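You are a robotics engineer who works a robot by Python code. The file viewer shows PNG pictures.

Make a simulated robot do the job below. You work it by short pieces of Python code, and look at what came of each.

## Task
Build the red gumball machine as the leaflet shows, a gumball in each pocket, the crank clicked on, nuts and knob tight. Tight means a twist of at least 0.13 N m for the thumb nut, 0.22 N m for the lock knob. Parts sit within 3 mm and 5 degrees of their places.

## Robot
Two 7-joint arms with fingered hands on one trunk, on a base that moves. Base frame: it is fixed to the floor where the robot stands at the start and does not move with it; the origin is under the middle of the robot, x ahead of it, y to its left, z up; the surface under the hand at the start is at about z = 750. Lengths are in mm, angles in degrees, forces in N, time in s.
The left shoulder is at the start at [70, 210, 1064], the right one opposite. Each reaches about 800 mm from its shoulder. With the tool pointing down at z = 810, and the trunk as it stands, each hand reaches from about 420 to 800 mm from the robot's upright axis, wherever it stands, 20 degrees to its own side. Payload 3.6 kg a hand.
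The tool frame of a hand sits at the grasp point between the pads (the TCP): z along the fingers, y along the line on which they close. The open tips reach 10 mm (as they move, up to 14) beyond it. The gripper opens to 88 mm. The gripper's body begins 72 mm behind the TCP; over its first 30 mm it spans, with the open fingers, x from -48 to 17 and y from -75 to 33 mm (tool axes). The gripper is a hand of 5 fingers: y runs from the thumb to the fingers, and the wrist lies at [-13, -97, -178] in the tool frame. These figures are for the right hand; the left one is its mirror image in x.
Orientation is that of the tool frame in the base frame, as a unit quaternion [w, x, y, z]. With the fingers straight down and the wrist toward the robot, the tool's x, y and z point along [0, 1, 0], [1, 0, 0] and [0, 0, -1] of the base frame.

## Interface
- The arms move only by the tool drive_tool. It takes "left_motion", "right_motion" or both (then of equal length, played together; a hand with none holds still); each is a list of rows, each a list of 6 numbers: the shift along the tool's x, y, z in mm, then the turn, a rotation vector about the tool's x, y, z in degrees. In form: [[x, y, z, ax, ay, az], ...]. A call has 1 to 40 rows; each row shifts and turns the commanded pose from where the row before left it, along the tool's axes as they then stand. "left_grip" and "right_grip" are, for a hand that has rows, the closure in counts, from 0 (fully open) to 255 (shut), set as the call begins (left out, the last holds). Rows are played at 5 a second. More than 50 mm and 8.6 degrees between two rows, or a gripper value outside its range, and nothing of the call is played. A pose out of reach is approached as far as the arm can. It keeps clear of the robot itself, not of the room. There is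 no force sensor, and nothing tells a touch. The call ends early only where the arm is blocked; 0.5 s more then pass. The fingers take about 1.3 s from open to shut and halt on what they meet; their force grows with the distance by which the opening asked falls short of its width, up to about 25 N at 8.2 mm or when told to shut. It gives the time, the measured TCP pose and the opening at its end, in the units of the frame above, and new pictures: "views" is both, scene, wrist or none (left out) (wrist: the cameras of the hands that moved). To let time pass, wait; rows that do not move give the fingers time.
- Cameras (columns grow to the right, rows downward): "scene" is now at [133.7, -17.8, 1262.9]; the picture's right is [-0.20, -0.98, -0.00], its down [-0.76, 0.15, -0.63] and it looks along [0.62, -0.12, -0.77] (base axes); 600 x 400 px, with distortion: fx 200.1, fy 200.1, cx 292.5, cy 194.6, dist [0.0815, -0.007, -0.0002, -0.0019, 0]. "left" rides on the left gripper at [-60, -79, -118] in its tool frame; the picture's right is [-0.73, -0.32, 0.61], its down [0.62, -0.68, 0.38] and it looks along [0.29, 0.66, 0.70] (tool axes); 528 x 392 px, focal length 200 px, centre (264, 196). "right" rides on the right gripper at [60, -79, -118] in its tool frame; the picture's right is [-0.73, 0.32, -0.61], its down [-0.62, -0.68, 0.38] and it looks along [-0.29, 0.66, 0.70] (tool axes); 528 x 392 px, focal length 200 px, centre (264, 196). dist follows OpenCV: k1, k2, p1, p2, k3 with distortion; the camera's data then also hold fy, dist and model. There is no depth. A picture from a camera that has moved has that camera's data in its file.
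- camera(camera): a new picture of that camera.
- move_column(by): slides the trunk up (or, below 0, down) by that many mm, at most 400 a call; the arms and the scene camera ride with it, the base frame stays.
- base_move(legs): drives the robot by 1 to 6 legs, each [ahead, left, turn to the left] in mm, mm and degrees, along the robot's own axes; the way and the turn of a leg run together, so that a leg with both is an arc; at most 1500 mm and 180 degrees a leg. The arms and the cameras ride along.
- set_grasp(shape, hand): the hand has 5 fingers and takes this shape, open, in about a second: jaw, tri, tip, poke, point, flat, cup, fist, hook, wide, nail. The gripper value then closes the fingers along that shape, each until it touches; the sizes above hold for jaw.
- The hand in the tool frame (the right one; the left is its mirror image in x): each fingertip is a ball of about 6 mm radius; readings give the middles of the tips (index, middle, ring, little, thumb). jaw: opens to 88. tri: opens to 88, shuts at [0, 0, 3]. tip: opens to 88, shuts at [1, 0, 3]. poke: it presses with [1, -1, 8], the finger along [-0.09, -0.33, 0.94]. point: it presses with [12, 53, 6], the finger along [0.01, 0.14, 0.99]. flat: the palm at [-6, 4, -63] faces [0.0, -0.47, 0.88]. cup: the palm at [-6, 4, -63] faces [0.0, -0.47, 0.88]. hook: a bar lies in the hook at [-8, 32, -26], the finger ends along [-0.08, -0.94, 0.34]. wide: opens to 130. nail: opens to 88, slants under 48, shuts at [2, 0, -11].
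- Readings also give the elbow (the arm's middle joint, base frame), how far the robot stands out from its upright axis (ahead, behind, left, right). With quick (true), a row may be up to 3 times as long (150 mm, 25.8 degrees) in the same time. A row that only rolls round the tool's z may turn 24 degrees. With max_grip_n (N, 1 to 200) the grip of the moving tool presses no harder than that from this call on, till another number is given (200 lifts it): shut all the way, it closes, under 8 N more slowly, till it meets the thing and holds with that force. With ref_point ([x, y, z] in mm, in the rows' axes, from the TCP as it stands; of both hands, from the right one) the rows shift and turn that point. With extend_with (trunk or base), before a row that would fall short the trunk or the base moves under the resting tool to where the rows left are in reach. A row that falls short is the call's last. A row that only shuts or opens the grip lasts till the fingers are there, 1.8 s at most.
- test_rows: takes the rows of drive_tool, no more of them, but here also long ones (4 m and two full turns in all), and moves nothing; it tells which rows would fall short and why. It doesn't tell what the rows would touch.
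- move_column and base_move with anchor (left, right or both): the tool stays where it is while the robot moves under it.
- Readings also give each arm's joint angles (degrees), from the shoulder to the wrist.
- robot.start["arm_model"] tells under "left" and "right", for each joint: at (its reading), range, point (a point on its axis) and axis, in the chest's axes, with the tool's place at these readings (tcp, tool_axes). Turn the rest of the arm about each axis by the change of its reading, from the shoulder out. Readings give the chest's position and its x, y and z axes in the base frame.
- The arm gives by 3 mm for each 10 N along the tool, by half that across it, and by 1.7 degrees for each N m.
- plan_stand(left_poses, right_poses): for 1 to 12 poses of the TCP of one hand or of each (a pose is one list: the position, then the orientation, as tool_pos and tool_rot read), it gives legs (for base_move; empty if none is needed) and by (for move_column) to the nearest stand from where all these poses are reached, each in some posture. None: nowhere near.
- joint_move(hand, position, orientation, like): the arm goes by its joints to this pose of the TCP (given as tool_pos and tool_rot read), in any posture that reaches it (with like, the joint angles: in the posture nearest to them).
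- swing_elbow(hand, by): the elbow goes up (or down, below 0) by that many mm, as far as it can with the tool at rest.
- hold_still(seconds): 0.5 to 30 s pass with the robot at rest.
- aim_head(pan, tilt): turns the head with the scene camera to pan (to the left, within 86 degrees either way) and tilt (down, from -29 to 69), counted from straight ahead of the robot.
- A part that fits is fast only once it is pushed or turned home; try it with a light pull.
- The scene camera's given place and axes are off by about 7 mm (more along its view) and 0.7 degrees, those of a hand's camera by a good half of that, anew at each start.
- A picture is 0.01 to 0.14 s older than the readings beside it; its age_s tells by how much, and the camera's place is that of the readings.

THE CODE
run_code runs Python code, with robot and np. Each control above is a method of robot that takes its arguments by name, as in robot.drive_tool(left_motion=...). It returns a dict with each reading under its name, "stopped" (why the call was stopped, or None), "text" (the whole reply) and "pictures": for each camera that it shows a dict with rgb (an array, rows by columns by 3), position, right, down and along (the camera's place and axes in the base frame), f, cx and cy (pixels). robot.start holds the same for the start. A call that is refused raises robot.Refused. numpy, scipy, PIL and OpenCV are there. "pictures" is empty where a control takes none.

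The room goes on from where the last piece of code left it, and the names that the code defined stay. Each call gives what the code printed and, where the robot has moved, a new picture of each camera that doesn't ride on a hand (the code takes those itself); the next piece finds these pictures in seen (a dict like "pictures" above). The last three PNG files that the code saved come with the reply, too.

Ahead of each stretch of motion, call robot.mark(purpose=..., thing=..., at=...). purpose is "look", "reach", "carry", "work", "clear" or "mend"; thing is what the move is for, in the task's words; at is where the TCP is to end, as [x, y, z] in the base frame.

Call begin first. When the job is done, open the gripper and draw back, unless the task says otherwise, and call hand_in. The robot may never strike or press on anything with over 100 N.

Request:
begin()

```text
The code runs in /workdir/runs/start0.
t: 0.0
left_tool_pos: [585.5, -0.1, 1030.5]
left_tool_rot: [-0.001, 0.707, 0.707, 0.0]
left_finger_gap: 87.6
left_shape: jaw
left_fingertips: [[-5.2, 48.7, 2.4], [9.9, 49.7, 3.2], [23.0, 49.2, 0.4], [36.0, 47.8, -16.4], [0.7, -50.0, -0.1]]
left_joint angles: [111.8, 17.0, -93.5, 84.5, 76.1, -80.9, 69.1]
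left_elbow: [352.3, 271.1, 1175.5]
right_tool_pos: [378.4, -346.2, 1082.6]
right_tool_rot: [-0.002, 0.707, 0.707, 0.0]
right_finger_gap: 87.6
right_shape: jaw
right_fingertips: [[4.8, 49.1, 1.9], [-9.5, 51.0, 3.4], [-22.8, 50.0, -0.5], [-35.8, 48.2, -15.7], [0.4, -49.7, 1.4]]
right_joint angles: [30.6, 121.0, -4.5, 125.9, 110.2, -63.6, 31.7]
right_elbow: [14.2, -471.5, 1214.3]
trunk travel left (down, up): [-600.0, 340.0]
robot x, y, heading: [-2.3, -0.8, -0.1]
stands out: [649.0, 267.0, 334.0, 554.0]
chest position: [1.0, -1.4, 1064.8]
chest axes: [[1.0, 0.0, -0.0022], [0.0, 1.0, 0.0012], [0.0022, -0.0012, 1.0]]
head pan, tilt: [-11.4, 50.5]
at 0 s; pictures: scene
```

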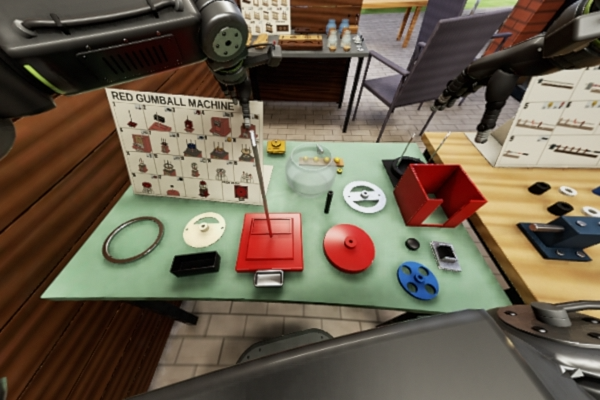

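```python
import numpy as np, cv2
from PIL import Image
print(robot.start.keys())
print(robot.start['arm_model'])
def save(p,name,scale=2,crop=None):
    im=p['rgb'] if isinstance(p,dict) else p
    if crop: im=im[crop[1]:crop[3],crop[0]:crop[2]]
    im=cv2.resize(im,None,fx=scale,fy=scale,interpolation=cv2.INTER_CUBIC)
    Image.fromarray(im).save(name)
r=robot.camera(camera='scene'); S0=r['pictures']['scene']
print({k:v for k,v in S0.items() if k!='rgb'})
save(S0,'s.png',3)
r=robot.camera(camera='left'); L0=r['pictures']['left']; save(L0,'l.png',2)
r=robot.camera(camera='right'); R0=r['pictures']['right']; save(R0,'r.png',2)
print(r['text'])
```

```text
dict_keys(['stopped', 'text', 't', 'left_tool_pos', 'left_tool_rot', 'left_finger_gap', 'left_shape', 'left_fingertips', 'left_joint angles', 'left_elbow', 'right_tool_pos', 'right_tool_rot', 'right_finger_gap', 'right_shape', 'right_fingertips', 'right_joint angles', 'right_elbow', 'trunk travel left (down, up)', 'robot x, y, heading', 'stands out', 'chest position', 'chest axes', 'head pan, tilt', 'pictures', 'arm_model'])
{'left': {'at': [111.82, 16.99, -93.47, 84.52, 76.09, -80.88, 69.1], 'range': [[-66.0, 170.0], [-23.0, 147.0], [-147.0, 147.0], [2.0, 144.0], [-164.0, 164.0], [-81.0, 81.0], [-172.0, 172.0]], 'point': [[67.7, 143.7, 0.1], [67.7, 211.6, 0.0], [149.3, 238.5, 32.9], [348.3, 273.6, 111.1], [408.3, 198.8, 129.5], [482.9, 16.1, 146.9], [516.1, 16.1, 103.1]], 'axis': [[0.0, -1.0, 0.0012], [-0.3737, 0.0011, 0.9276], [-0.8871, -0.2926, -0.357], [0.3566, 0.0568, -0.9325], [-0.3766, 0.9222, -0.0878], [-0.7442, -0.3576, -0.5641], [-0.6044, 0.0009, 0.7967]], 'slides': [False, False, False, False, False, False, False], 'tcp': [580.3, 3.3, -30.6], 'tool_axes': [[-0.0003, 1.0, -0.0014], [1.0, 0.0003, 0.0032], [0.0032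, -0.0014, -1.0]]}, 'right': {'at': [30.61, 120.98, -4.5, 125.91, 110.22, -63.6, 31.66], 'range': [[-66.0, 170.0], [-23.0, 147.0], [-147.0, 147.0], [2.0, 144.0], [-164.0, 164.0], [-81.0, 81.0], [-172.0, 172.0]], 'point': [[67.7, -141.1, 0.5], [67.7, -209.0, 0.5], [43.5, -287.8, 41.4], [12.9, -473.0, 149.8], [103.6, -450.0, 177.8], [277.1, -356.9, 198.7], [310.3, -357.0, 154.9]], 'axis': [[0.0, -1.0, 0.0012], [-0.8595, -0.0006, -0.5111], [-0.2631, -0.8568, 0.4435], [-0.3694, 0.5142, 0.7741], [0.8762, 0.4702, 0.1058], [0.4182, -0.8508, 0.3181], [0.6042, -0.001, -0.7969]], 'slides': [False, False, False, False, False, False, False], 'tcp': [374.5, -344.5, 21.2], 'tool_axes': [[0.0001, 1.0, -0.0012], [1.0, -0.0001, 0.003], [0.003, -0.0012, -1.0]]}}
{'position': array([ 133.7,  -17.8, 1262.9]), 'right': array([-1.971e-01, -9.804e-01, -8.000e-04]), 'down': array([-0.7574,  0.1528, -0.6349]), 'along': array([ 0.6225, -0.1246, -0.7726]), 'f': 200.1, 'cx': 292.5, 'cy': 194.6, 'fy': 200.1, 'dist': array([ 0.0815, -0.007 , -0.0002, -0.0019,  0.    ]), 'model': 'radial', 'age_s': 0.029}
taken
at 0 s; pictures: s.png, l.png, r.png
```

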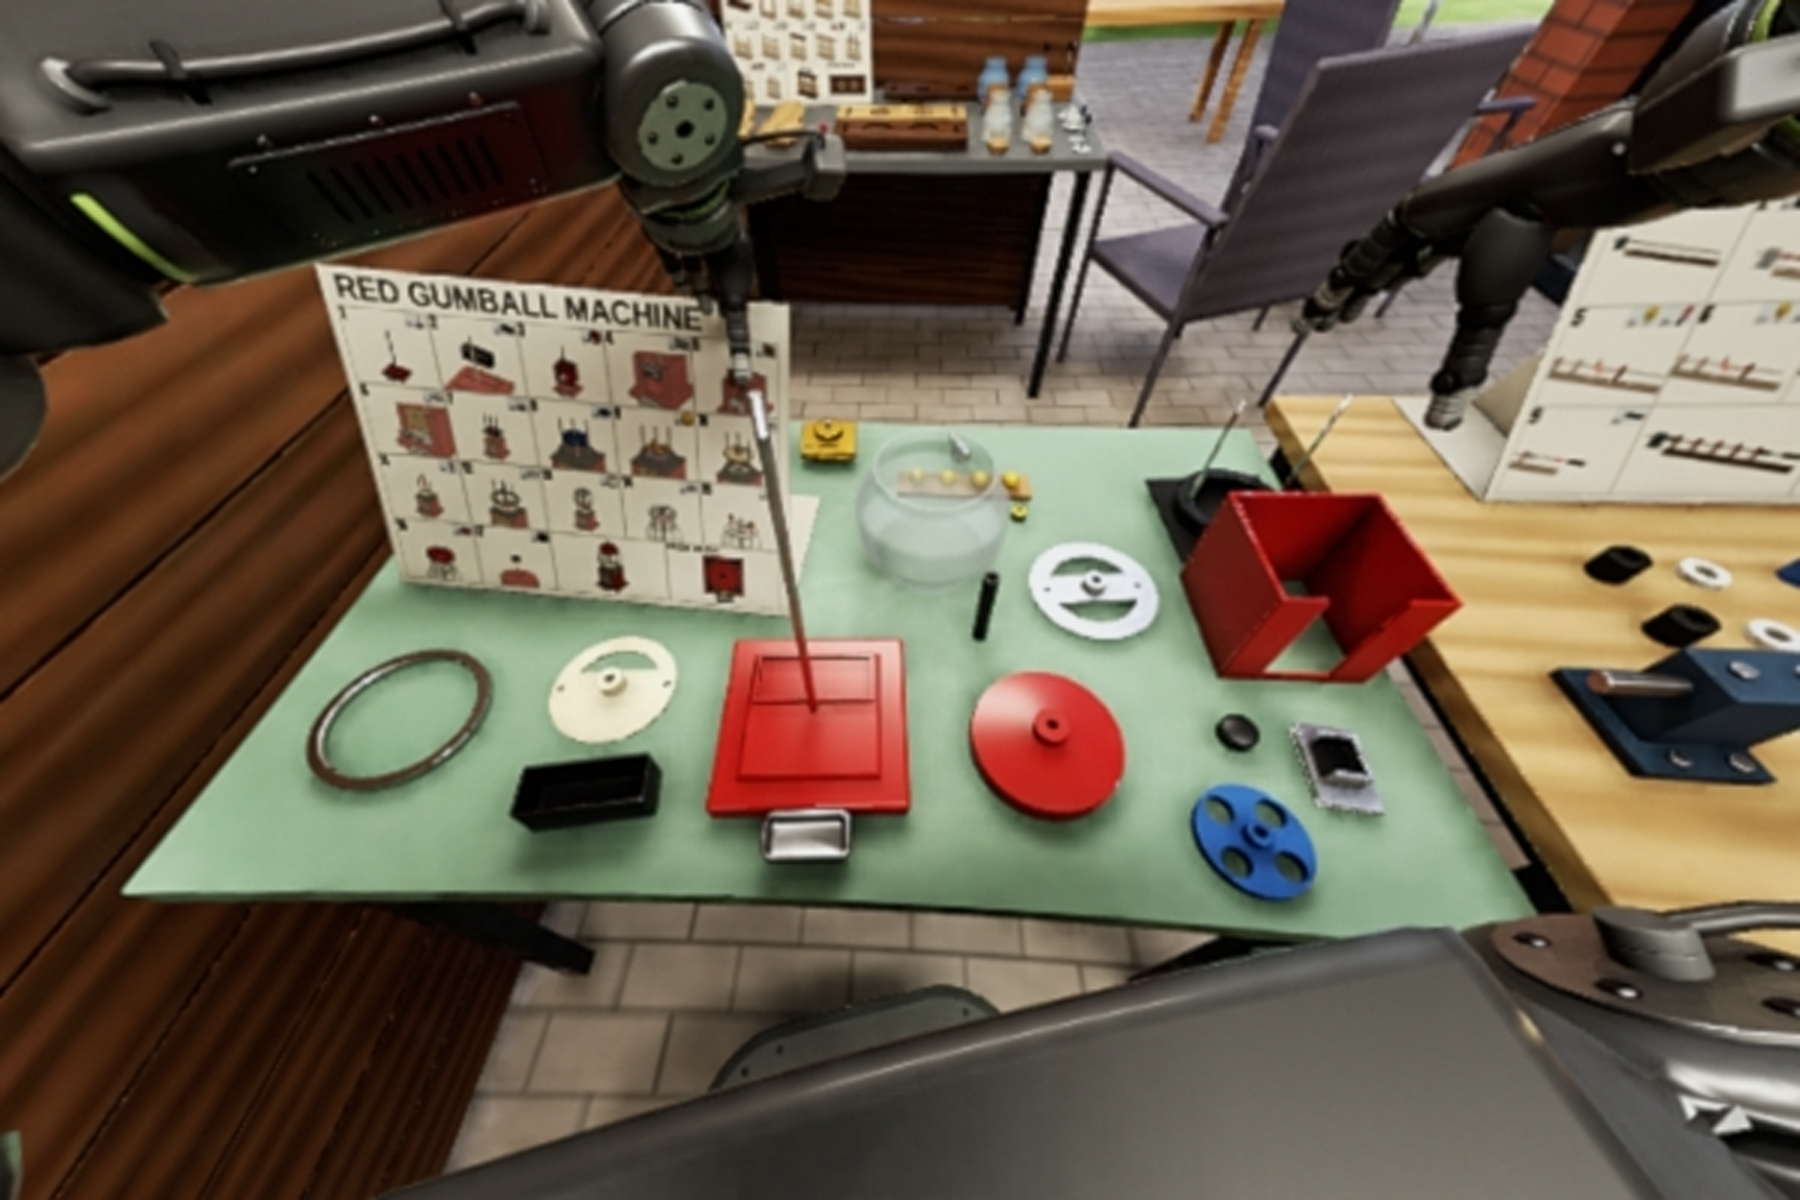

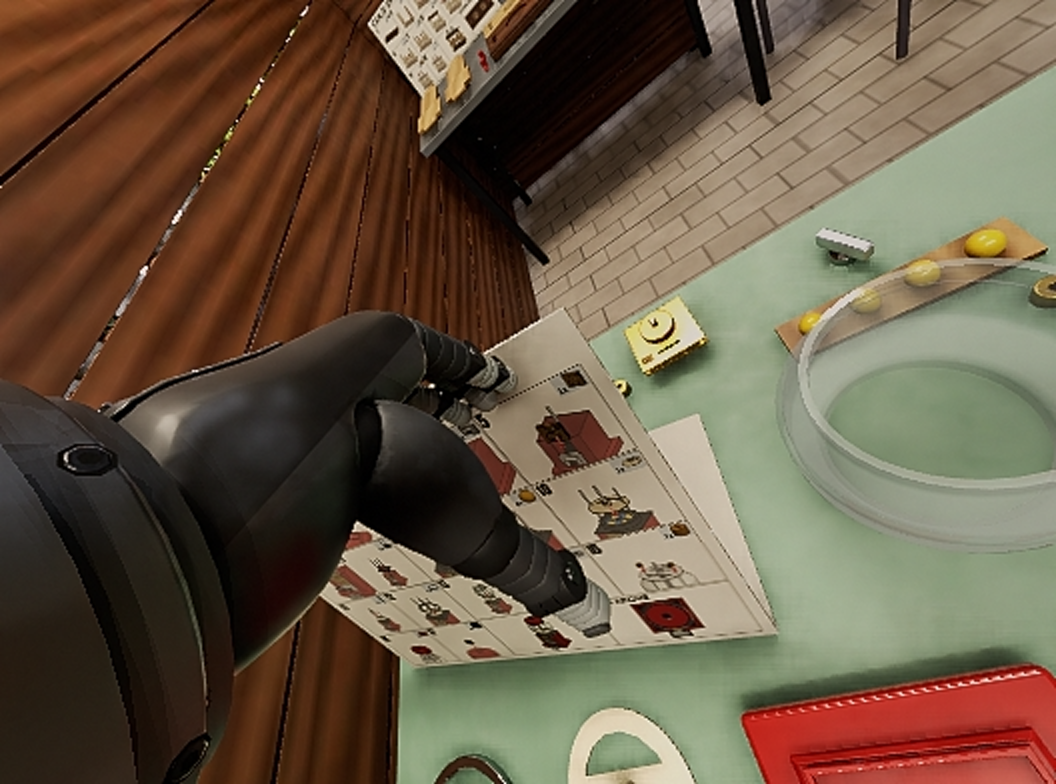

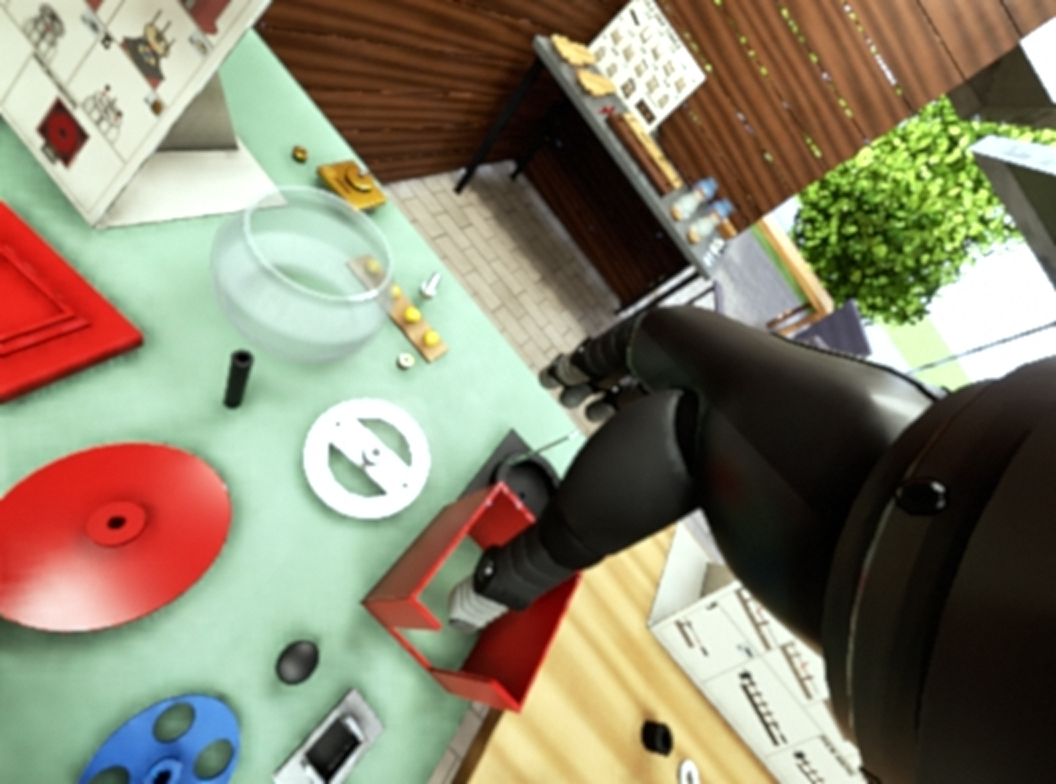

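```python
save(S0,'s.png',9,(100,80,275,210))
save(L0,'l.png',6,(150,140,400,345))
save(S0,'r.png',7,(255,125,500,310))
print(robot.start['text'])
```

```text
t: 0.0
left_tool_pos: [585.5, -0.1, 1030.5]
left_tool_rot: [-0.001, 0.707, 0.707, 0.0]
left_finger_gap: 87.6
left_shape: jaw
left_fingertips: [[-5.2, 48.7, 2.4], [9.9, 49.7, 3.2], [23.0, 49.2, 0.4], [36.0, 47.8, -16.4], [0.7, -50.0, -0.1]]
left_joint angles: [111.8, 17.0, -93.5, 84.5, 76.1, -80.9, 69.1]
left_elbow: [352.3, 271.1, 1175.5]
right_tool_pos: [378.4, -346.2, 1082.6]
right_tool_rot: [-0.002, 0.707, 0.707, 0.0]
right_finger_gap: 87.6
right_shape: jaw
right_fingertips: [[4.8, 49.1, 1.9], [-9.5, 51.0, 3.4], [-22.8, 50.0, -0.5], [-35.8, 48.2, -15.7], [0.4, -49.7, 1.4]]
right_joint angles: [30.6, 121.0, -4.5, 125.9, 110.2, -63.6, 31.7]
right_elbow: [14.2, -471.5, 1214.3]
trunk travel left (down, up): [-600.0, 340.0]
robot x, y, heading: [-2.3, -0.8, -0.1]
stands out: [649.0, 267.0, 334.0, 554.0]
chest position: [1.0, -1.4, 1064.8]
chest axes: [[1.0, 0.0, -0.0022], [0.0, 1.0, 0.0012], [0.0022, -0.0012, 1.0]]
head pan, tilt: [-11.4, 50.5]
at 0 s; pictures: s.png, l.png, r.png
```

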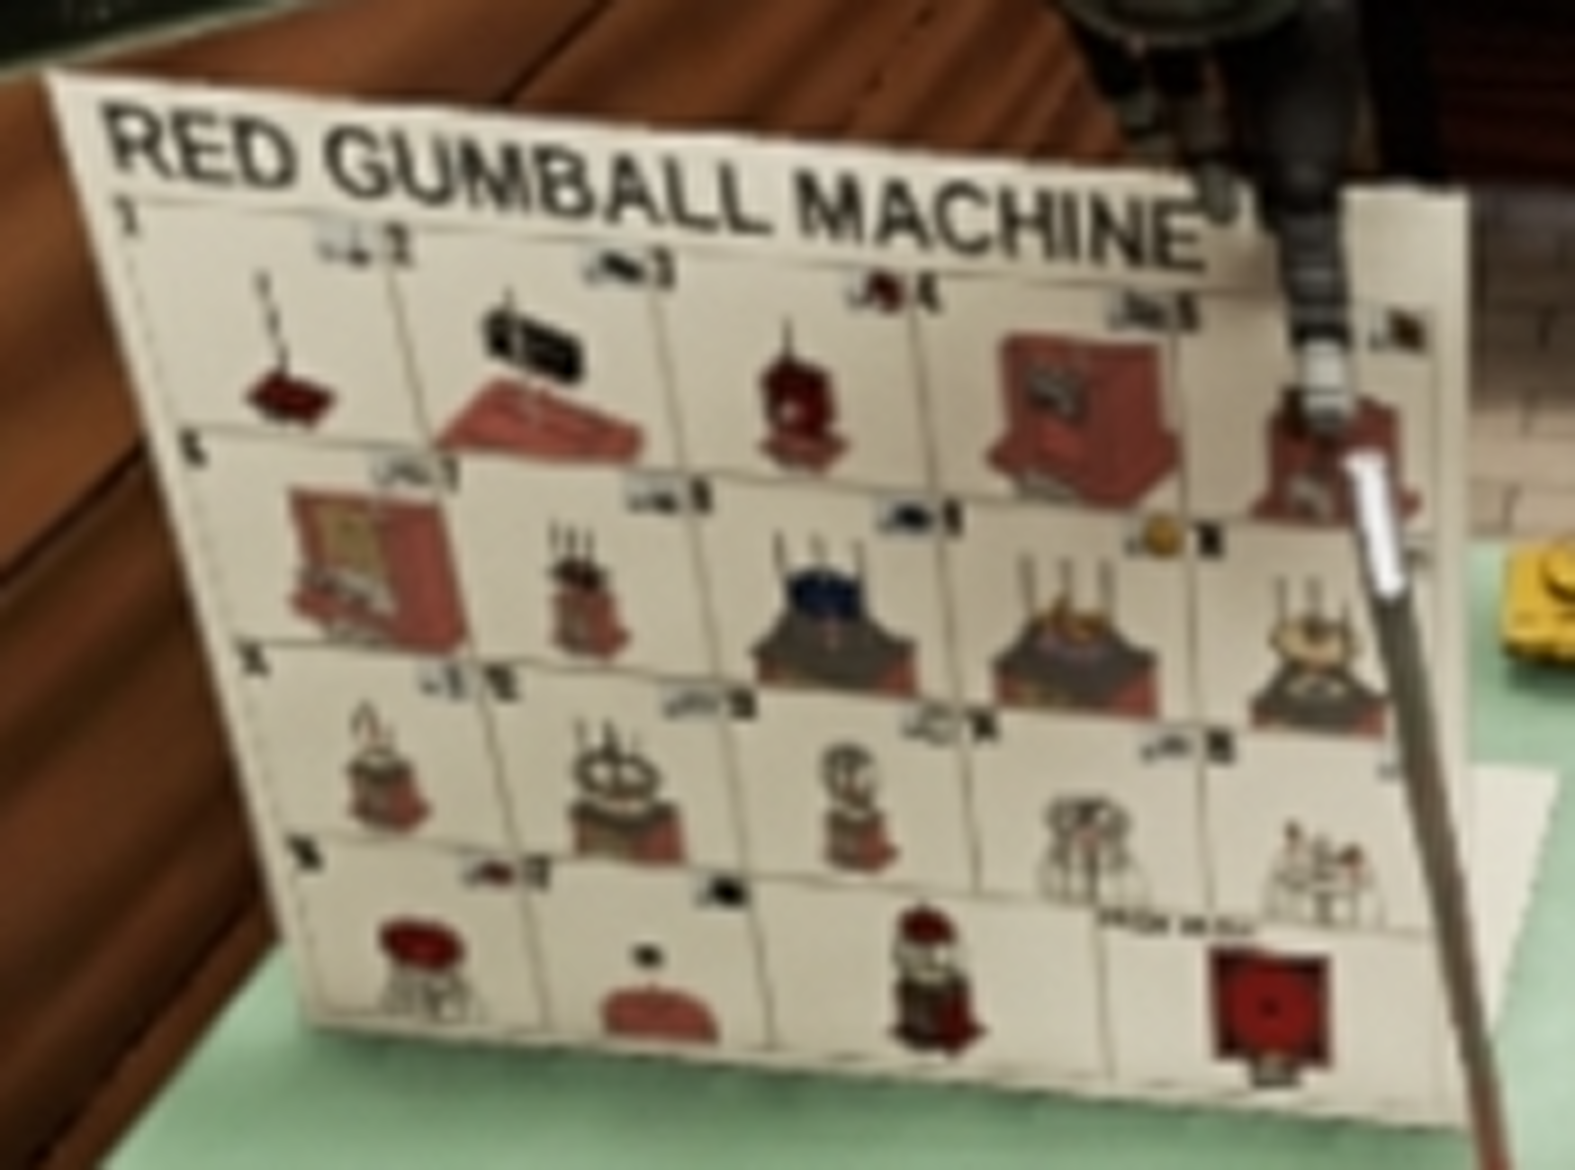

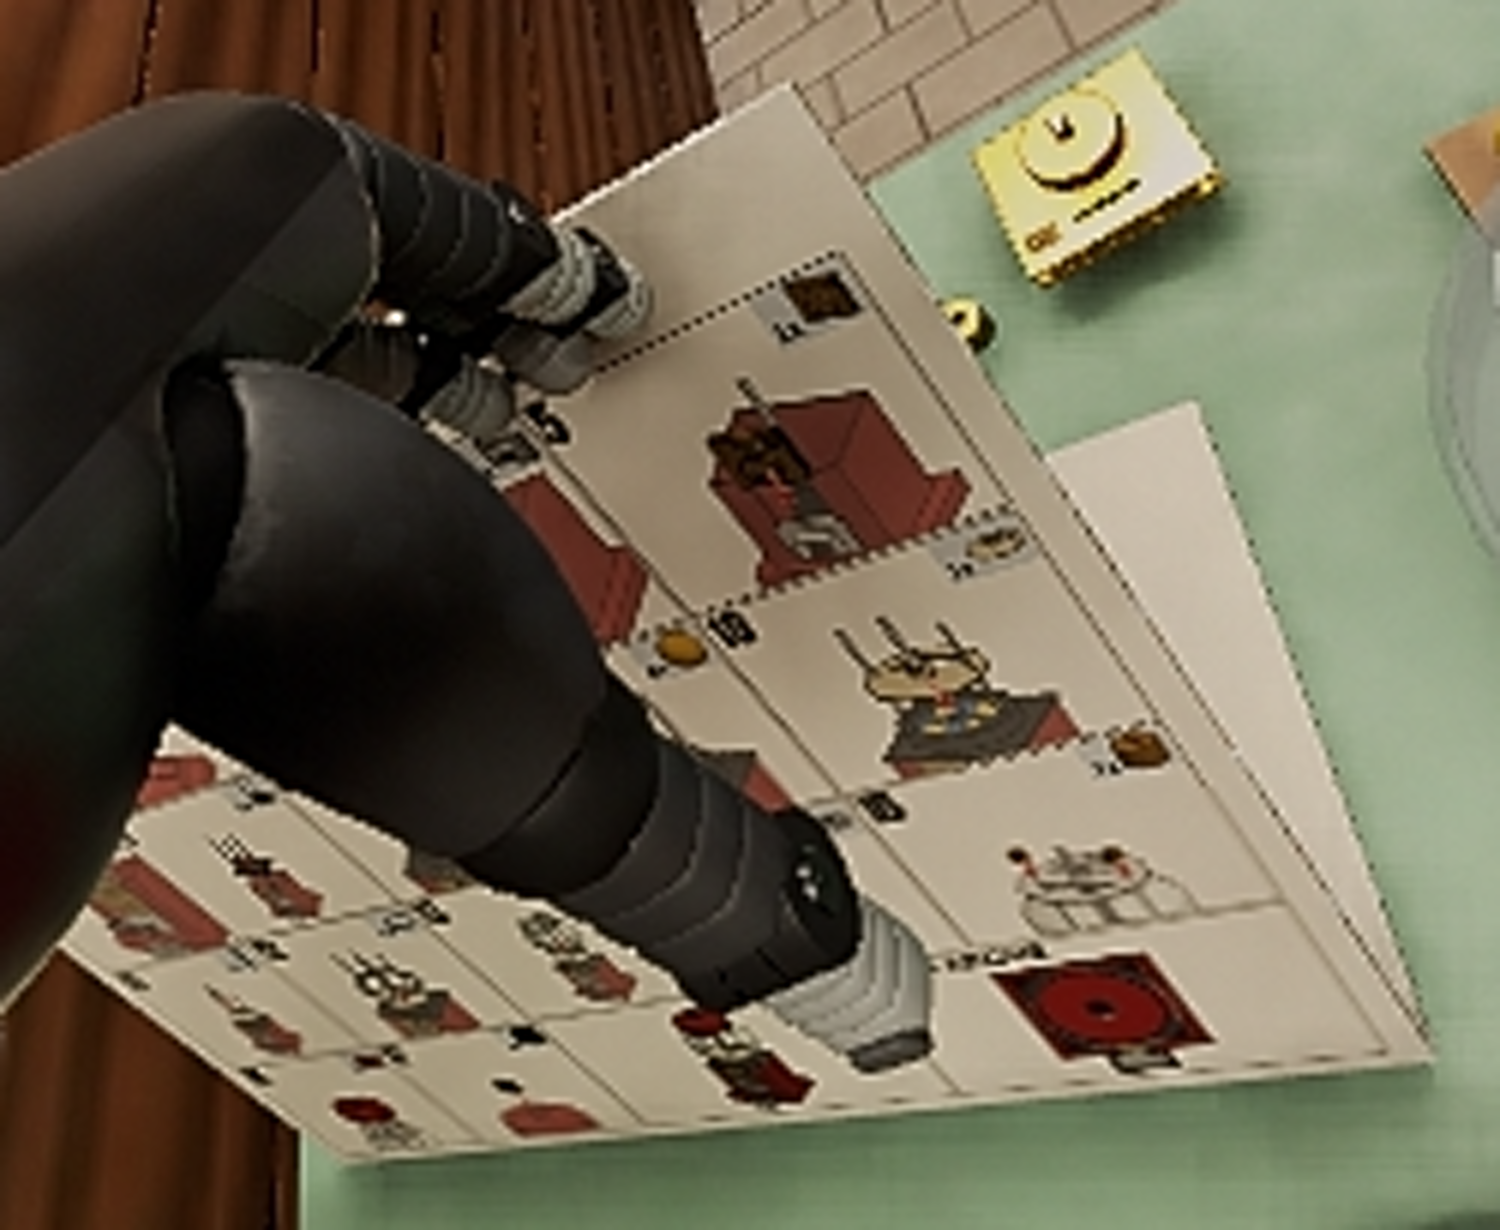

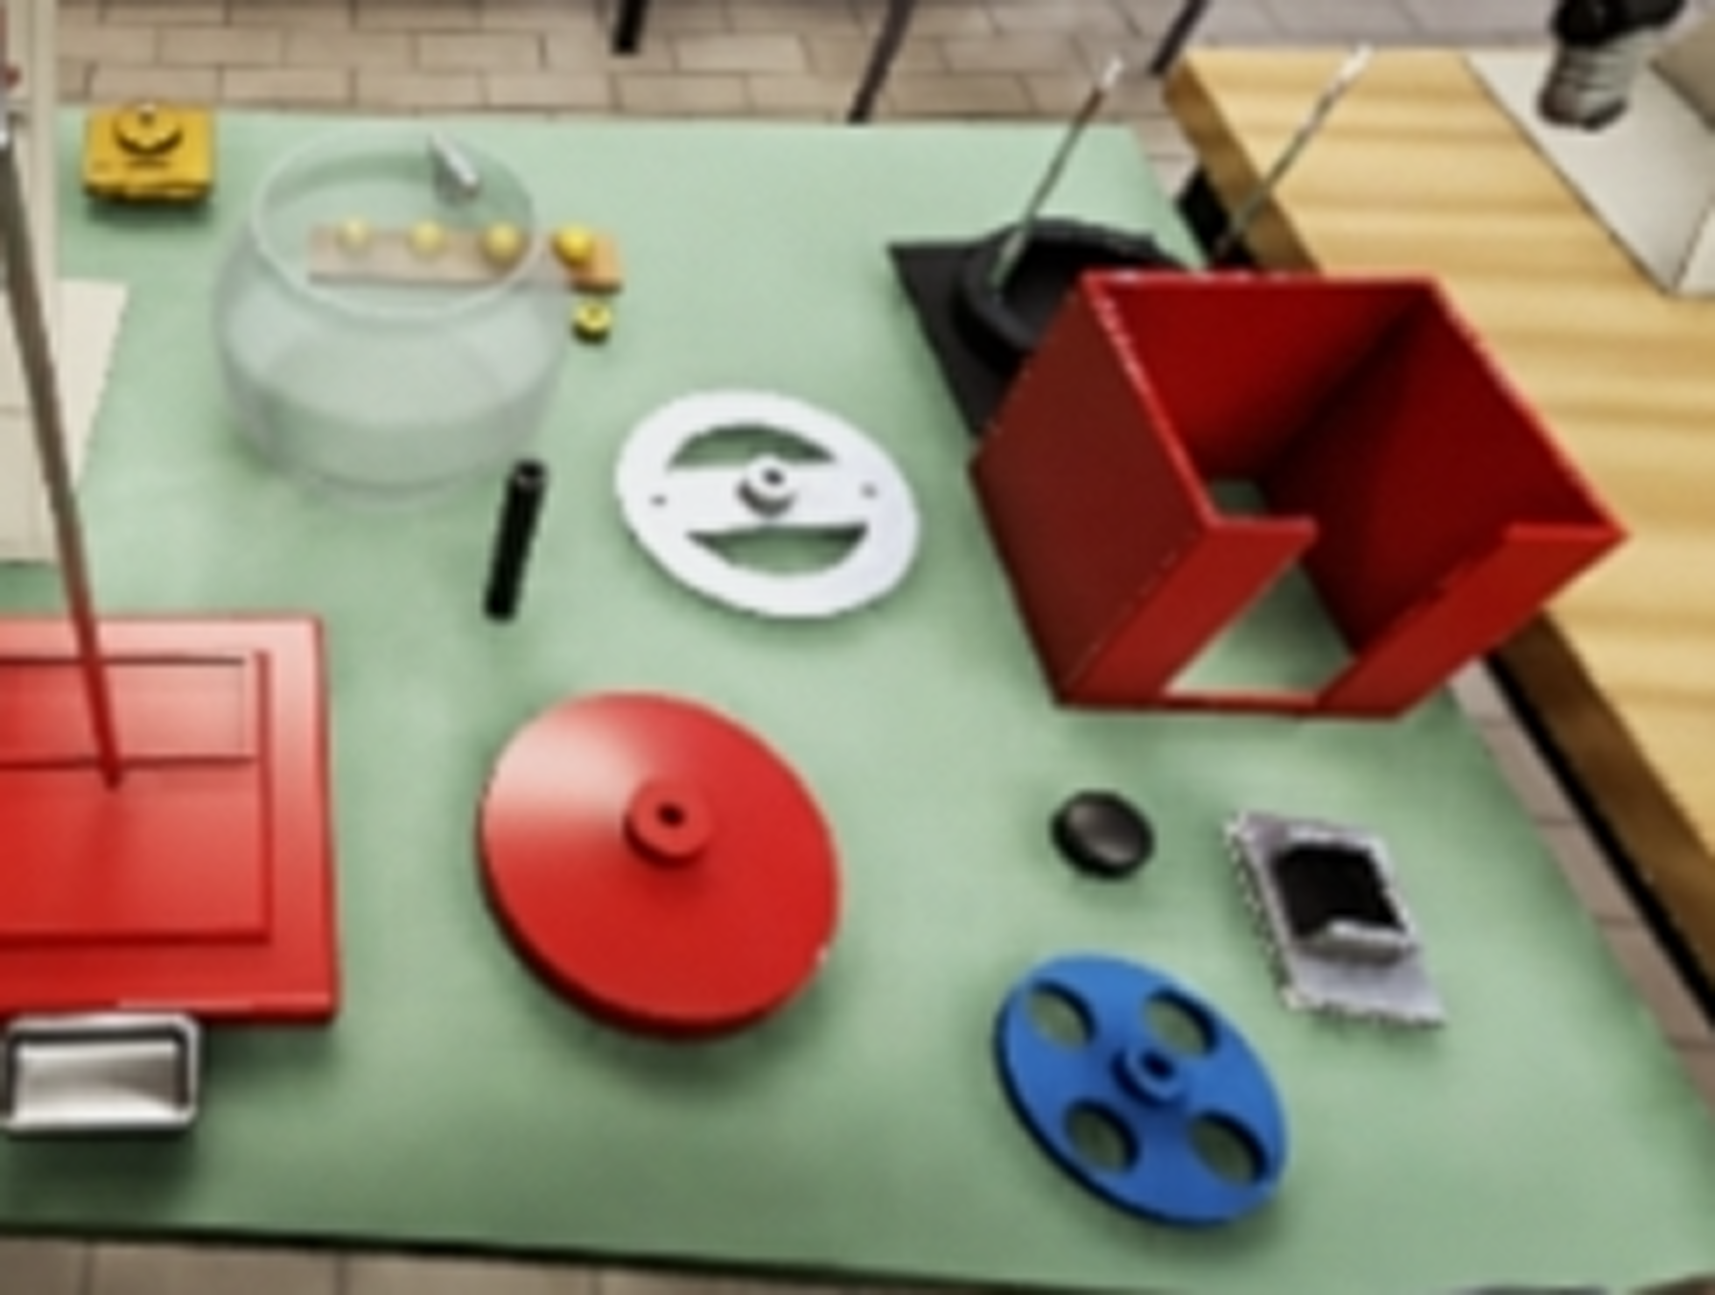

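```python
import time
src=r'''
import numpy as np, cv2
from PIL import Image
from scipy.spatial.transform import Rotation as Rot
from scipy.optimize import least_squares
np.set_printoptions(precision=2,suppress=True,linewidth=160)
def camR(p):
    M=np.array([p['right'],p['down'],p['along']],float).T
    U,_,Vt=np.linalg.svd(M); return U@Vt
def Kd(p):
    K=np.array([[p['f'],0,p['cx']],[0,p.get('fy',p['f']),p['cy']],[0,0,1.]])
    d=np.array(p.get('dist',np.zeros(5)),float); return K,d
def ray(p,uv):
    K,d=Kd(p)
    x=cv2.undistortPointsIter(np.array(uv,float).reshape(-1,1,2),K,d,None,None,(cv2.TERM_CRITERIA_COUNT|cv2.TERM_CRITERIA_EPS,50,1e-9)).reshape(-1,2)
    v=np.c_[x,np.ones(len(x))]@camR(p).T
    v/=np.linalg.norm(v,axis=1)[:,None]
    return v if np.ndim(uv)>1 else v[0]
def proj(p,X):
    X=np.array(X,float); K,d=Kd(p)
    c=(X.reshape(-1,3)-np.array(p['position']))@camR(p)
    u=cv2.projectPoints(c.reshape(-1,1,3),np.zeros(3),np.zeros(3),K,d)[0].reshape(-1,2)
    return u if X.ndim>1 else u[0]
def onz(p,uv,z):
    v=ray(p,uv); o=np.array(p['position'],float)
    t=(z-o[2])/v[...,2]
    return o+v*np.asarray(t)[...,None]
def onplane(p,uv,P0,n):
    v=ray(p,uv); o=np.array(p['position'],float)
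    t=((np.array(P0)-o)@np.array(n))/(v@np.array(n))
    return o+v*np.asarray(t)[...,None]
def tri(obs):
    A=np.zeros((3,3));b=np.zeros(3)
    for p,uv in obs:
        v=ray(p,uv);M=np.eye(3)-np.outer(v,v);A+=M;b+=M@np.array(p['position'])
    X=np.linalg.solve(A,b)
    return X,[np.round(proj(p,X)-np.array(uv),1).tolist() for p,uv in obs]
def q2R(q): return Rot.from_quat([q[1],q[2],q[3],q[0]]).as_matrix()
def R2q(R):
    q=Rot.from_matrix(R).as_quat(); return [float(q[3]),float(q[0]),float(q[1]),float(q[2])]
def view(p,name,crop=None,scale=3,pts=None,lines=None,grid=10,gamma=1.0):
    im=p['rgb'] if isinstance(p,dict) else p
    if crop is None: crop=(0,0,im.shape[1],im.shape[0])
    x0,y0,x1,y1=[int(c) for c in crop]; x0=max(x0,0);y0=max(y0,0)
    im=im[y0:y1,x0:x1]
    if gamma!=1: im=(255*(im/255.)**gamma).astype(np.uint8)
    im=cv2.resize(np.ascontiguousarray(im),None,fx=scale,fy=scale,interpolation=cv2.INTER_CUBIC)
    f=lambda uv:((np.array(uv)-[x0,y0]+0.5)*scale-0.5)
    if grid:
        for x in range((x0//grid+1)*grid,x1,grid):
            X=int(f([x,0])[0]); cv2.line(im,(X,0),(X,8),(0,255,255),1)
            if grid*scale>=45 or (x//grid)%2==0: cv2.putText(im,str(x),(X-14,22),0,0.45,(0,255,255),1)
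        for y in range((y0//grid+1)*grid,y1,grid):
            Y=int(f([0,y])[1]); cv2.line(im,(0,Y),(8,Y),(0,255,255),1)
            if grid*scale>=45 or (y//grid)%2==0: cv2.putText(im,str(y),(10,Y+5),0,0.45,(0,255,255),1)
    cols=[(0,255,255),(255,0,255),(255,255,0),(0,255,0),(255,128,0)]
    if lines:
        for i,l in enumerate(lines):
            u=f(proj(p,l)); cv2.polylines(im,[np.round(u*16).astype(np.int32).reshape(-1,1,2)],False,cols[i%5],1,cv2.LINE_AA,4)
    if pts is not None:
        for X in pts:
            u=f(proj(p,X) if len(X)==3 else X); cv2.drawMarker(im,(int(round(u[0])),int(round(u[1]))),(255,0,255),cv2.MARKER_CROSS,11,1)
    Image.fromarray(im).save(name)
def ortho(p,name,O,ex,ey,w,h,s=4,lines=None,gamma=1.0,grid=10):
    # picture of the plane through O (middle), ex to the right, ey upward, w x h mm, s px per mm
    O=np.array(O,float);ex=np.array(ex,float);ey=np.array(ey,float)
    a=(np.arange(int(w*s))+.5)/s-w/2; b=h/2-(np.arange(int(h*s))+.5)/s
    A,B=np.meshgrid(a,b); X=O+A[...,None]*ex+B[...,None]*ey
    c=(X-np.array(p['position']))@camR(p); K,d=Kd(p)
    x=c[...,0]/c[...,2];y=c[...,1]/c[...,2];r2=x*x+y*y;k=1+d[0]*r2+d[1]*r2**2+d[4]*r2**3
    xd=x*k+2*d[2]*x*y+d[3]*(r2+2*x*x); yd=y*k+d[2]*(r2+2*y*y)+2*d[3]*x*y
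    u=(K[0,0]*xd+K[0,2]).astype(np.float32);v=(K[1,1]*yd+K[1,2]).astype(np.float32)
    u[c[...,2]<=0]=-10
    im=cv2.remap(p['rgb'],u,v,cv2.INTER_CUBIC)
    if gamma!=1: im=(255*(im/255.)**gamma).astype(np.uint8)
    if grid:
        for t in np.arange(-(w//2//grid)*grid,w/2,grid):
            X_=int((t+w/2)*s); cv2.line(im,(X_,0),(X_,8),(0,255,255),1); cv2.putText(im,str(int(t)),(X_-10,20),0,0.4,(0,255,255),1)
        for t in np.arange(-(h//2//grid)*grid,h/2,grid):
            Y_=int((h/2-t)*s); cv2.line(im,(0,Y_),(8,Y_),(0,255,255),1); cv2.putText(im,str(int(t)),(10,Y_+4),0,0.4,(0,255,255),1)
    if lines:
        cols=[(0,255,255),(255,0,255),(255,255,0),(0,255,0),(255,128,0)]
        n=np.cross(ex,ey)
        for i,l in enumerate(lines):
            l=np.array(l,float);o=np.array(p['position']);vv=l-o;t=((O-o)@n)/(vv@n);P=o+vv*t[:,None]-O
            uu=np.c_[(P@ex+w/2)*s-.5,(h/2-P@ey)*s-.5]
            cv2.polylines(im,[np.round(uu*16).astype(np.int32).reshape(-1,1,2)],False,cols[i%5],1,cv2.LINE_AA,4)
    if name: Image.fromarray(im).save(name)
    return im
def circ(c,r,n=48,R=None):
    t=np.linspace(0,2*np.pi,n+1); P=np.c_[r*np.cos(t),r*np.sin(t),0*t]
    if R is not None: P=P@np.array(R).T
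    return P+np.array(c,float)
'''
open('h1.py','w').write(src); exec(src)
print(L0['position'],R0['position'],{k:v for k,v in L0.items() if k!='rgb'})
# gumball 4
print('ball4',tri([(S0,(336.6,159.5)),(L0,(493,121.5)),(R0,(215,169.3))]))
print('nutA',tri([(S0,(339.2,170)),(L0,(523.5,144)),(R0,(202.5,180))]))
print('nutB',tri([(L0,(310.5,192.7)),(R0,(149.5,76.5))]))
print('leaf br',tri([(S0,(264.3,205)),(L0,(388.5,316))]))
print('leaf tr',tri([(S0,(262.6,100.7)),(L0,(281.5,153.7))]))
print('leaf bl',tri([(S0,(134,193.7)),(L0,(207,333))]))
print('foot',tri([(S0,(272.7,165.2)),(L0,(349.3,206.8))]))
for n,uv in dict(tl=(41,297),tr=(512,304),br=(416,142.5),base_fl=(235.5,270),base_fr=(303.3,270),base_br=(301,213.3),base_bl=(245,213),rod=(271,237)).items():
    print(n,onz(S0,uv,750),onz(S0,uv,770))
ortho(S0,'s.png',[480,-100,750],[0,-1,0],[1,0,0],1200,700,1.5,grid=50)
```

```text
[ 506.7  -58.5 1148.4] [ 299.1 -287.1 1201.8] {'position': array([ 506.7,  -58.5, 1148.4]), 'right': array([-0.32, -0.72, -0.61]), 'down': array([-0.68,  0.63, -0.38]), 'along': array([ 0.66,  0.29, -0.69]), 'f': 199.9, 'cx': 264.0, 'cy': 196.0, 'age_s': 0.042}
ball4 (array([ 678.97, -301.73,  752.38]), [[0.7, 0.5], [-0.9, -0.3], [-0.2, -0.8]])
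nutA (array([ 628.26, -294.4 ,  745.5 ]), [[0.4, 0.7], [-0.2, -0.9], [-0.2, -0.9]])
nutB (array([801.93,  -1.97, 735.4 ]), [[-0.0, -0.1], [-0.1, 0.0]])
leaf br (array([519.64,   1.1 , 756.5 ]), [[-1.9, -0.2], [4.0, -0.9]])
leaf tr (array([ 664.23,  -41.88, 1010.02]), [[-1.4, -0.7], [3.5, -0.9]])
leaf bl (array([641.31, 387.21, 765.27]), [[-2.0, -1.3], [2.5, 0.2]])
foot (array([703.66, -53.56, 749.  ]), [[-0.6, -0.0], [1.1, -0.5]])
tl [372.59 489.77 750.  ] [363.27 469.98 770.  ]
tr [ 153.78 -505.16  750.  ] [ 153.   -486.16  770.  ]
br [ 715.86 -646.16  750.  ] [ 693.16 -621.65  770.  ]
base_fl [335.96  87.03 750.  ] [328.07  82.94 770.  ]
base_fr [301.23 -78.89 750.  ] [294.7  -76.51 770.  ]
base_br [ 468.72 -111.47  750.  ] [ 455.66 -107.81  770.  ]
base_bl [504.12  56.69 750.  ] [489.68  53.78 770.  ]
rod [407.5  -10.79 750.  ] [396.82 -11.07 770.  ]
at 0 s; pictures: s.png
```

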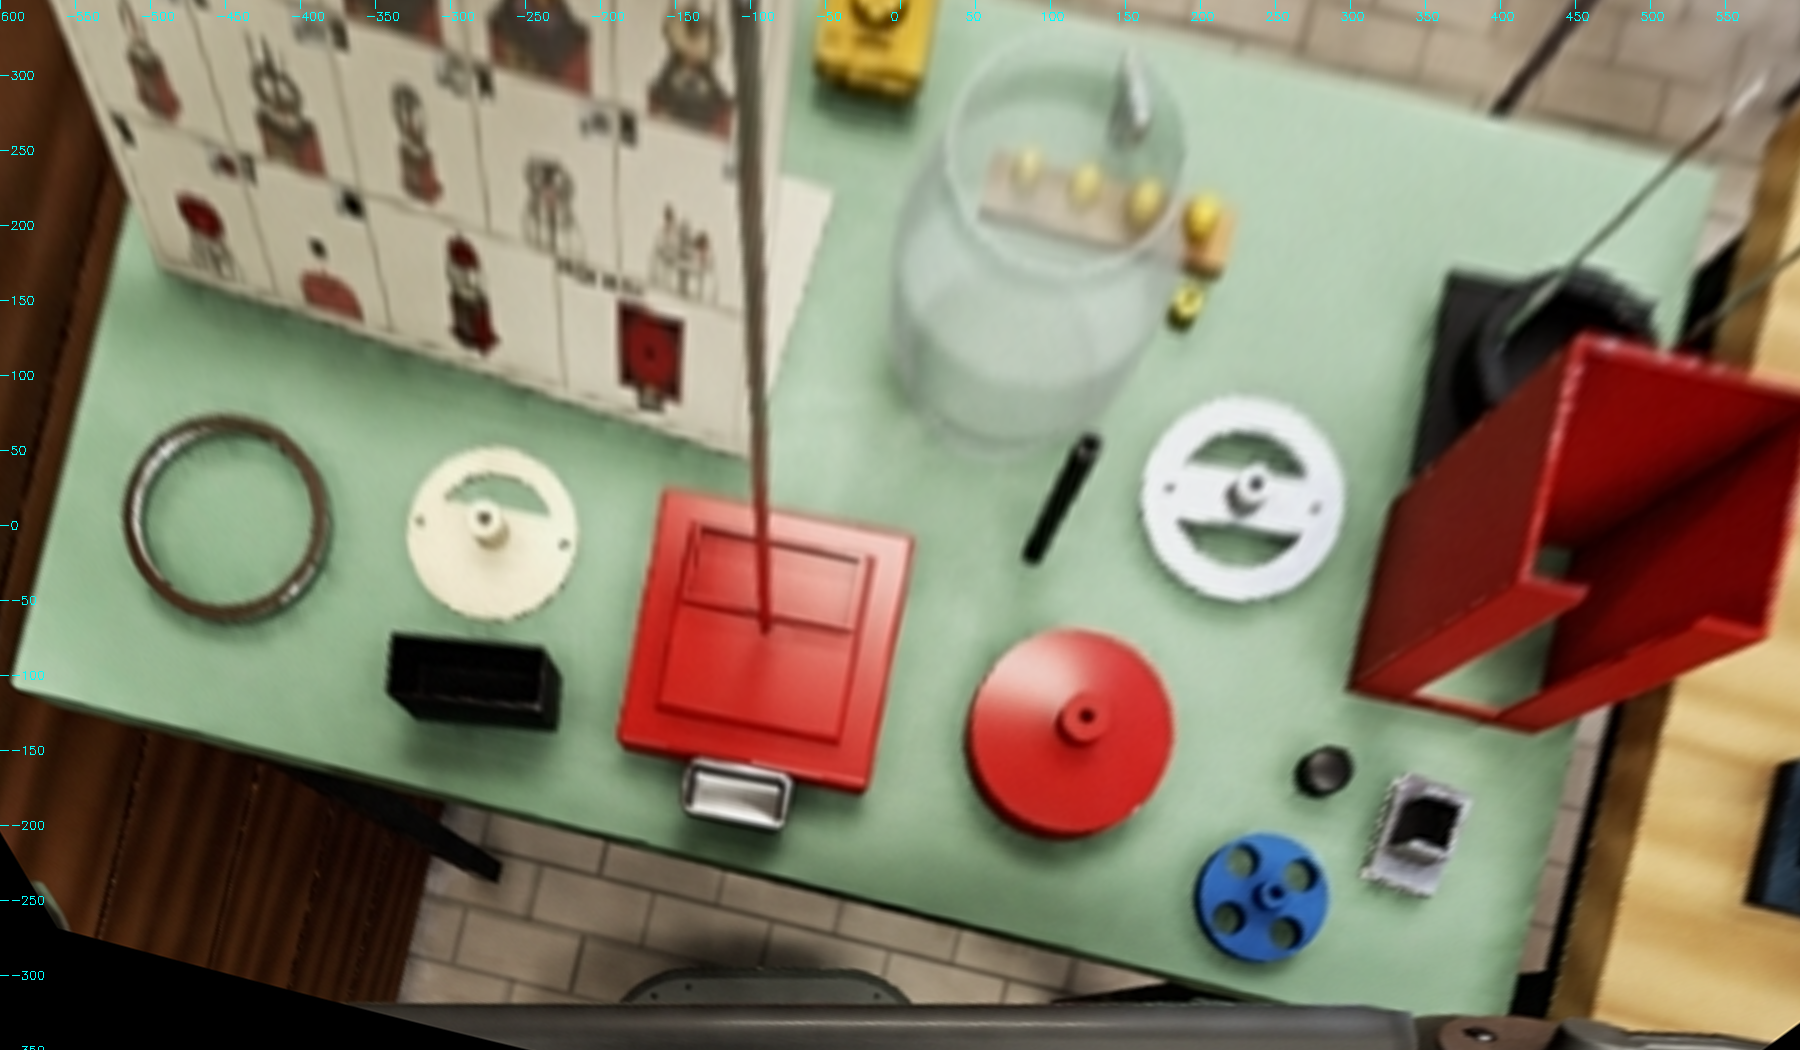

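```python
src=r'''
from scipy.spatial.transform import Slerp
ST=dict(robot.start) if 'ST' not in globals() else ST
AM=robot.start['arm_model']
PICS=[] if 'PICS' not in globals() else PICS
def upd(r):
    for k,v in r.items():
        if k not in('pictures','text'): ST[k]=v
    return r
def pose(h): return np.array(ST[h+'_tool_pos'],float),q2R(ST[h+'_tool_rot'])
def Rz(a): return Rot.from_euler('z',a,degrees=True).as_matrix()
def Ry(a): return Rot.from_euler('y',a,degrees=True).as_matrix()
def Rx(a): return Rot.from_euler('x',a,degrees=True).as_matrix()
RD=np.array([[0,1,0],[1,0,0],[0,0,-1.]]).T
def rv(R): return np.degrees(Rot.from_matrix(R).as_rotvec())
def Rv(v): return Rot.from_rotvec(np.radians(v)).as_matrix()
def fk(h,q,full=False):
    m=AM[h];R=np.eye(3);t=np.zeros(3);pts=[];axs=[]
    for i in range(7):
        a=np.array(m['axis'][i]);a=a/np.linalg.norm(a);p=np.array(m['point'][i])
        pts.append(R@p+t);axs.append(R@a)
        Ri=Rv(a*(q[i]-m['at'][i])); t=R@(p-Ri@p)+t; R=R@Ri
    P=R@np.array(m['tcp'])+t; RR=R@np.array(m['tool_axes']).T
    return (P,RR,np.array(pts),np.array(axs)) if full else (P,RR)
def chest(): return np.array(ST['chest position'],float),np.array(ST['chest axes'],float).T
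def ik(h,P,R,q0=None,ch=None,margin=3,it=80):
    c,C=ch if ch is not None else chest()
    Pc=C.T@(np.array(P)-c);Rc=C.T@R
    q=np.array(q0 if q0 is not None else ST[h+'_joint angles'],float)
    lo,hi=np.array(AM[h]['range']).T; lo=lo+margin;hi=hi-margin;q=np.clip(q,lo,hi)
    for k in range(it):
        p,r,pts,axs=fk(h,q,True)
        e=np.r_[Pc-p,200*np.radians(rv(Rc@r.T))]
        if np.linalg.norm(e)<0.3:break
        J=np.r_[np.cross(axs,p-pts).T,200*axs.T]
        free=np.ones(7,bool)
        for _ in range(3):
            Jf=J*free; dq=np.degrees(Jf.T@np.linalg.solve(Jf@Jf.T+200*np.eye(6),e))
            b=((q<=lo)&(dq<0))|((q>=hi)&(dq>0))
            if not b.any():break
            free&=~b
        dq*=min(1,12/max(np.abs(dq).max(),1e-9)); q=np.clip(q+dq,lo,hi)
    return q,np.linalg.norm(e),pts@C.T+c
def mkpath(p0,R0,wps,step=35,rstep=7,blend=0,n=None,ease=True):
    # wps: (pos,R[,step]); poses row by row, corners rounded by blend (mm)
    Ps=[np.array(p0,float)];Rs=[R0];sp=[]
    for w in wps:
        Ps.append(np.array(w[0],float));Rs.append(w[1] if w[1] is not None else Rs[-1]);sp.append(w[2] if len(w)>2 else step)
    T=[0]
    for i in range(len(wps)):
        T.append(T[-1]+max(np.linalg.norm(Ps[i+1]-Ps[i])/sp[i],np.linalg.norm(rv(Rs[i].T@Rs[i+1]))/rstep,1e-3))
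    T=np.array(T);Ps=np.array(Ps);sl=Slerp(T,Rot.from_matrix(np.array(Rs)))
    tot=T[-1]; ra=min(1.5,tot) if ease else 0
    N=n or max(1,int(np.ceil(tot+ra-1e-6)))
    D=tot+ra
    def s(t):
        if ra==0: return t
        if t<ra: return t*t/(2*ra)
        if t>D-ra: return tot-(D-t)**2/(2*ra)
        return t-ra/2
    lin=lambda u:np.array([np.interp(u,T,Ps[:,j]) for j in range(3)])
    out=[]
    for k in range(1,N+1):
        u=min(max(s(D*k/N),0),tot); p=lin(u)
        if blend:
            for i in range(1,len(T)-1):
                la=np.linalg.norm(Ps[i]-Ps[i-1]);lb=np.linalg.norm(Ps[i+1]-Ps[i])
                if la<1e-6 or lb<1e-6: continue
                ta=(T[i]-T[i-1])*min(.5,blend/la);tb=(T[i+1]-T[i])*min(.5,blend/lb)
                if T[i]-ta<u<T[i]+tb:
                    w=(u-T[i]+ta)/(ta+tb);p=(1-w)**2*lin(T[i]-ta)+2*w*(1-w)*Ps[i]+w*w*lin(T[i]+tb)
        out.append((p,sl(u).as_matrix()))
    return out
def torows(p,R,path):
    rows=[]
    for p1,R1 in path:
        rows.append([round(float(x),4) for x in np.r_[R.T@(p1-p),rv(R.T@R1)]]);p,R=p1,R1
    return rows
CMD={} if 'CMD' not in globals() else CMD
def start_pose(h): return CMD[h] if h in CMD else pose(h)
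def brief(h):
    p,R=pose(h); s=f"{h} pos {p} gap {ST[h+'_finger_gap']} q {ST[h+'_joint angles']} elb {ST[h+'_elbow']} chestz {ST['chest position'][2]} t {ST['t']}"
    if h in CMD: s+=f"\n   meas-cmd {p-CMD[h][0]} rot {rv(R@CMD[h][1].T)}"
    return s
def keep(r):
    out={}
    for c,p in r['pictures'].items():
        p=dict(p);p['cam']=c;p['st']={k:v for k,v in r.items() if k not in('pictures','text')};p['id']=len(PICS);PICS.append(p);out[c]=p
    return out
def snap(c):
    r=robot.camera(camera=c); p=dict(r['pictures'][c]);p['cam']=c;p['st']=dict(ST);p['id']=len(PICS);PICS.append(p);return p
def test(h,wps,**k):
    p,R=start_pose(h); rows=torows(p,R,[(np.array(w[0],float),w[1]) for w in wps])
    return robot.test_rows(**{h+'_motion':rows})['text']
def play(paths,grips={},quiet=False,**kw):
    N=max(len(p) for p in paths.values()); rows={}
    for h,path in paths.items():
        p,R=start_pose(h); path=list(path)+[path[-1]]*(N-len(path)); paths[h]=path; rows[h]=torows(p,R,path)
    for a in range(0,N,40):
        args={h+'_motion':rows[h][a:a+40] for h in rows}
        for h,g in grips.items():
            if g is not None: args[h+'_grip']=int(g)
        r=upd(robot.drive_tool(**args,**kw))
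        for h in rows: CMD[h]=paths[h][min(a+40,N)-1]
        if r['stopped']:
            print('STOPPED',r['stopped']); print(r['text'][:600])
            for h in rows: print(brief(h)); CMD.pop(h,None)
            return r
    if not quiet:
        for h in rows: print(brief(h))
    return r
def go(h,wps,grip=None,step=35,rstep=7,blend=0,n=None,ease=True,**kw):
    p,R=start_pose(h)
    return play({h:mkpath(p,R,wps,step,rstep,blend,n,ease)},{h:grip},**kw)
def rel(h,d,dr=(0,0,0),**kw):
    p,R=start_pose(h); return go(h,[(p+np.array(d,float),Rv(dr)@R)],**kw)
def grip(h,g,**kw):
    return play({h:[start_pose(h)]},{h:g},**kw)
CAMT={'left':(np.array([-60,-79,-118.]),np.array([[-0.73,-0.32,0.61],[0.62,-0.68,0.38],[0.29,0.66,0.70]]).T),
      'right':(np.array([60,-79,-118.]),np.array([[-0.73,0.32,-0.61],[-0.62,-0.68,0.38],[-0.29,0.66,0.70]]).T)}
def vcam(h,P,R):
    t,C=CAMT[h];M=R@C
    return dict(position=np.array(P)+R@t,right=M[:,0],down=M[:,1],along=M[:,2],f=200.,cx=264.,cy=196.)
'''
open('h2.py','w').write(src); exec(src)
for nm,p in (('S0',S0),('L0',L0),('R0',R0)):
    p['cam']={'S':'scene','L':'left','R':'right'}[nm[0]];p['st']=dict(ST);p['id']=len(PICS);PICS.append(p)
# rod top
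for z in (1000,1030,1060,1090): print(z,onz(S0,(251.5,131),z))
mask=np.zeros((392,528),np.uint8)
cv2.fillPoly(mask,[np.array([(0,188),(50,203),(140,166),(180,153),(210,158),(260,181),(252,207),(237,217),(262,263),(294,278),(308,317),(270,314),(215,277),(180,257),(162,302),(117,337),(110,392),(0,392)])],1)
BR=np.array([520,1,756.]);LU=np.array([.299,.954,0]);LV=np.array([.489,-.146,.861]);LN=np.cross(LV,LU);print(LN)
hb=np.array([[x,y,z] for x in(-20,48) for y in(-57,62) for z in(9,-60)])
rng=np.random.default_rng(0)
def score(P,R,us):
    c=vcam('left',P,R); G=np.array([BR+u*LU+v*LV for u in us for v in np.linspace(15,265,6)])
    d=(G-c['position'])@camR(c)
    if (d[:,2]<20).any(): return -9
    H=hb@R.T+P
    if ((H-BR)@LN).min()<30 or H[:,2].min()<850: return -9
    uv=proj(c,G); ok=(uv[:,0]>2)&(uv[:,0]<525)&(uv[:,1]>2)&(uv[:,1]<389)
    ok[ok]=mask[uv[ok,1].astype(int),uv[ok,0].astype(int)]==0
    a=proj(c,G+LU)-uv;b=proj(c,G+LV)-uv
    sv=np.linalg.svd(np.stack([a,b],-1),compute_uv=False)[:,1]
    return np.mean(np.where(ok,np.log(sv)+1,-2))
LK=[]
for us in (np.linspace(15,235,6),np.linspace(160,390,6)):
    best=(-99,None);x=np.array([520,us.mean()+100,980,0,10,0.])
    for it in range(5000):
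        y=x+rng.normal(size=6)*[30,30,30,8,8,8]*rng.choice([1,.3,2])
        if abs(y[3])>50 or abs(y[4])>40 or abs(y[5])>25: continue
        R=Rz(y[3])@Ry(-y[4])@Rx(y[5])@RD; s=score(y[:3],R,us)-0.00005*(y[3:]**2).sum()
        if s>best[0]: best=(s,y,R);x=y
    print(best[0],best[1],ik('left',best[1][:3],best[2])[:2]);LK.append((best[1][:3],best[2]))
print(test('left',LK))
```

```text
1000 [ 546.64   -6.02 1000.  ]
1030 [ 499.52   -7.37 1030.  ]
1060 [ 452.4    -8.71 1060.  ]
1090 [ 405.28  -10.05 1090.  ]
[-0.82  0.26  0.51]
0.8913243979028997 [588.35 205.34 923.17  -6.99  15.13 -16.12] (array([ 96.01,  62.65, -98.48, 108.28,  61.27, -38.05,  57.65]), np.float64(0.06655055587912112))
0.8627723766671739 [634.57 372.98 926.5    0.59   8.58 -23.28] (array([ 91.12,  65.48, -90.94,  75.85, 105.84, -41.41,  10.27]), np.float64(0.19768804597327533))
every row is in reach
left fingertips at the last pose, as now bent (base frame): [[681.0, 370.0, 935.0], [683.0, 382.0, 928.0], [683.0, 396.0, 926.0], [680.0, 415.0, 935.0], [584.0, 374.0, 919.0]]
at 0 s; pictures: scene
```

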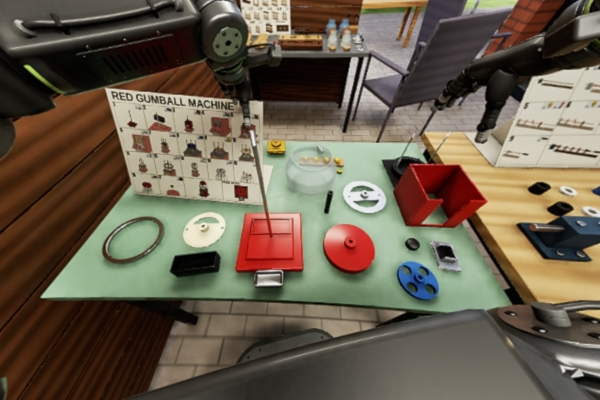

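```python
for uv in [(153,392),(165,350),(181,302),(253,101)]: print('wall',onz(S0,uv,0))
print('wallL',onz(L0,(270,130),0),onz(L0,(268,155),0))
for P,R in LK:
    q,e,pts=ik('left',P+15*LN,R); print(pts[[3,5]])
```

```text
wall [193.   580.55   0.  ]
wall [327.32 565.31   0.  ]
wall [522.49 529.5    0.  ]
wall [2776.35  -32.      0.  ]
wallL [2211.62   67.57    0.  ] [1949.42  215.22    0.  ]
[[ 224.09  475.81 1079.95]
 [ 447.3   286.83 1067.07]]
[[ 210.4   483.72 1070.46]
 [ 501.91  457.35 1076.31]]
at 0 s; pictures: none, as the robot has not moved
```

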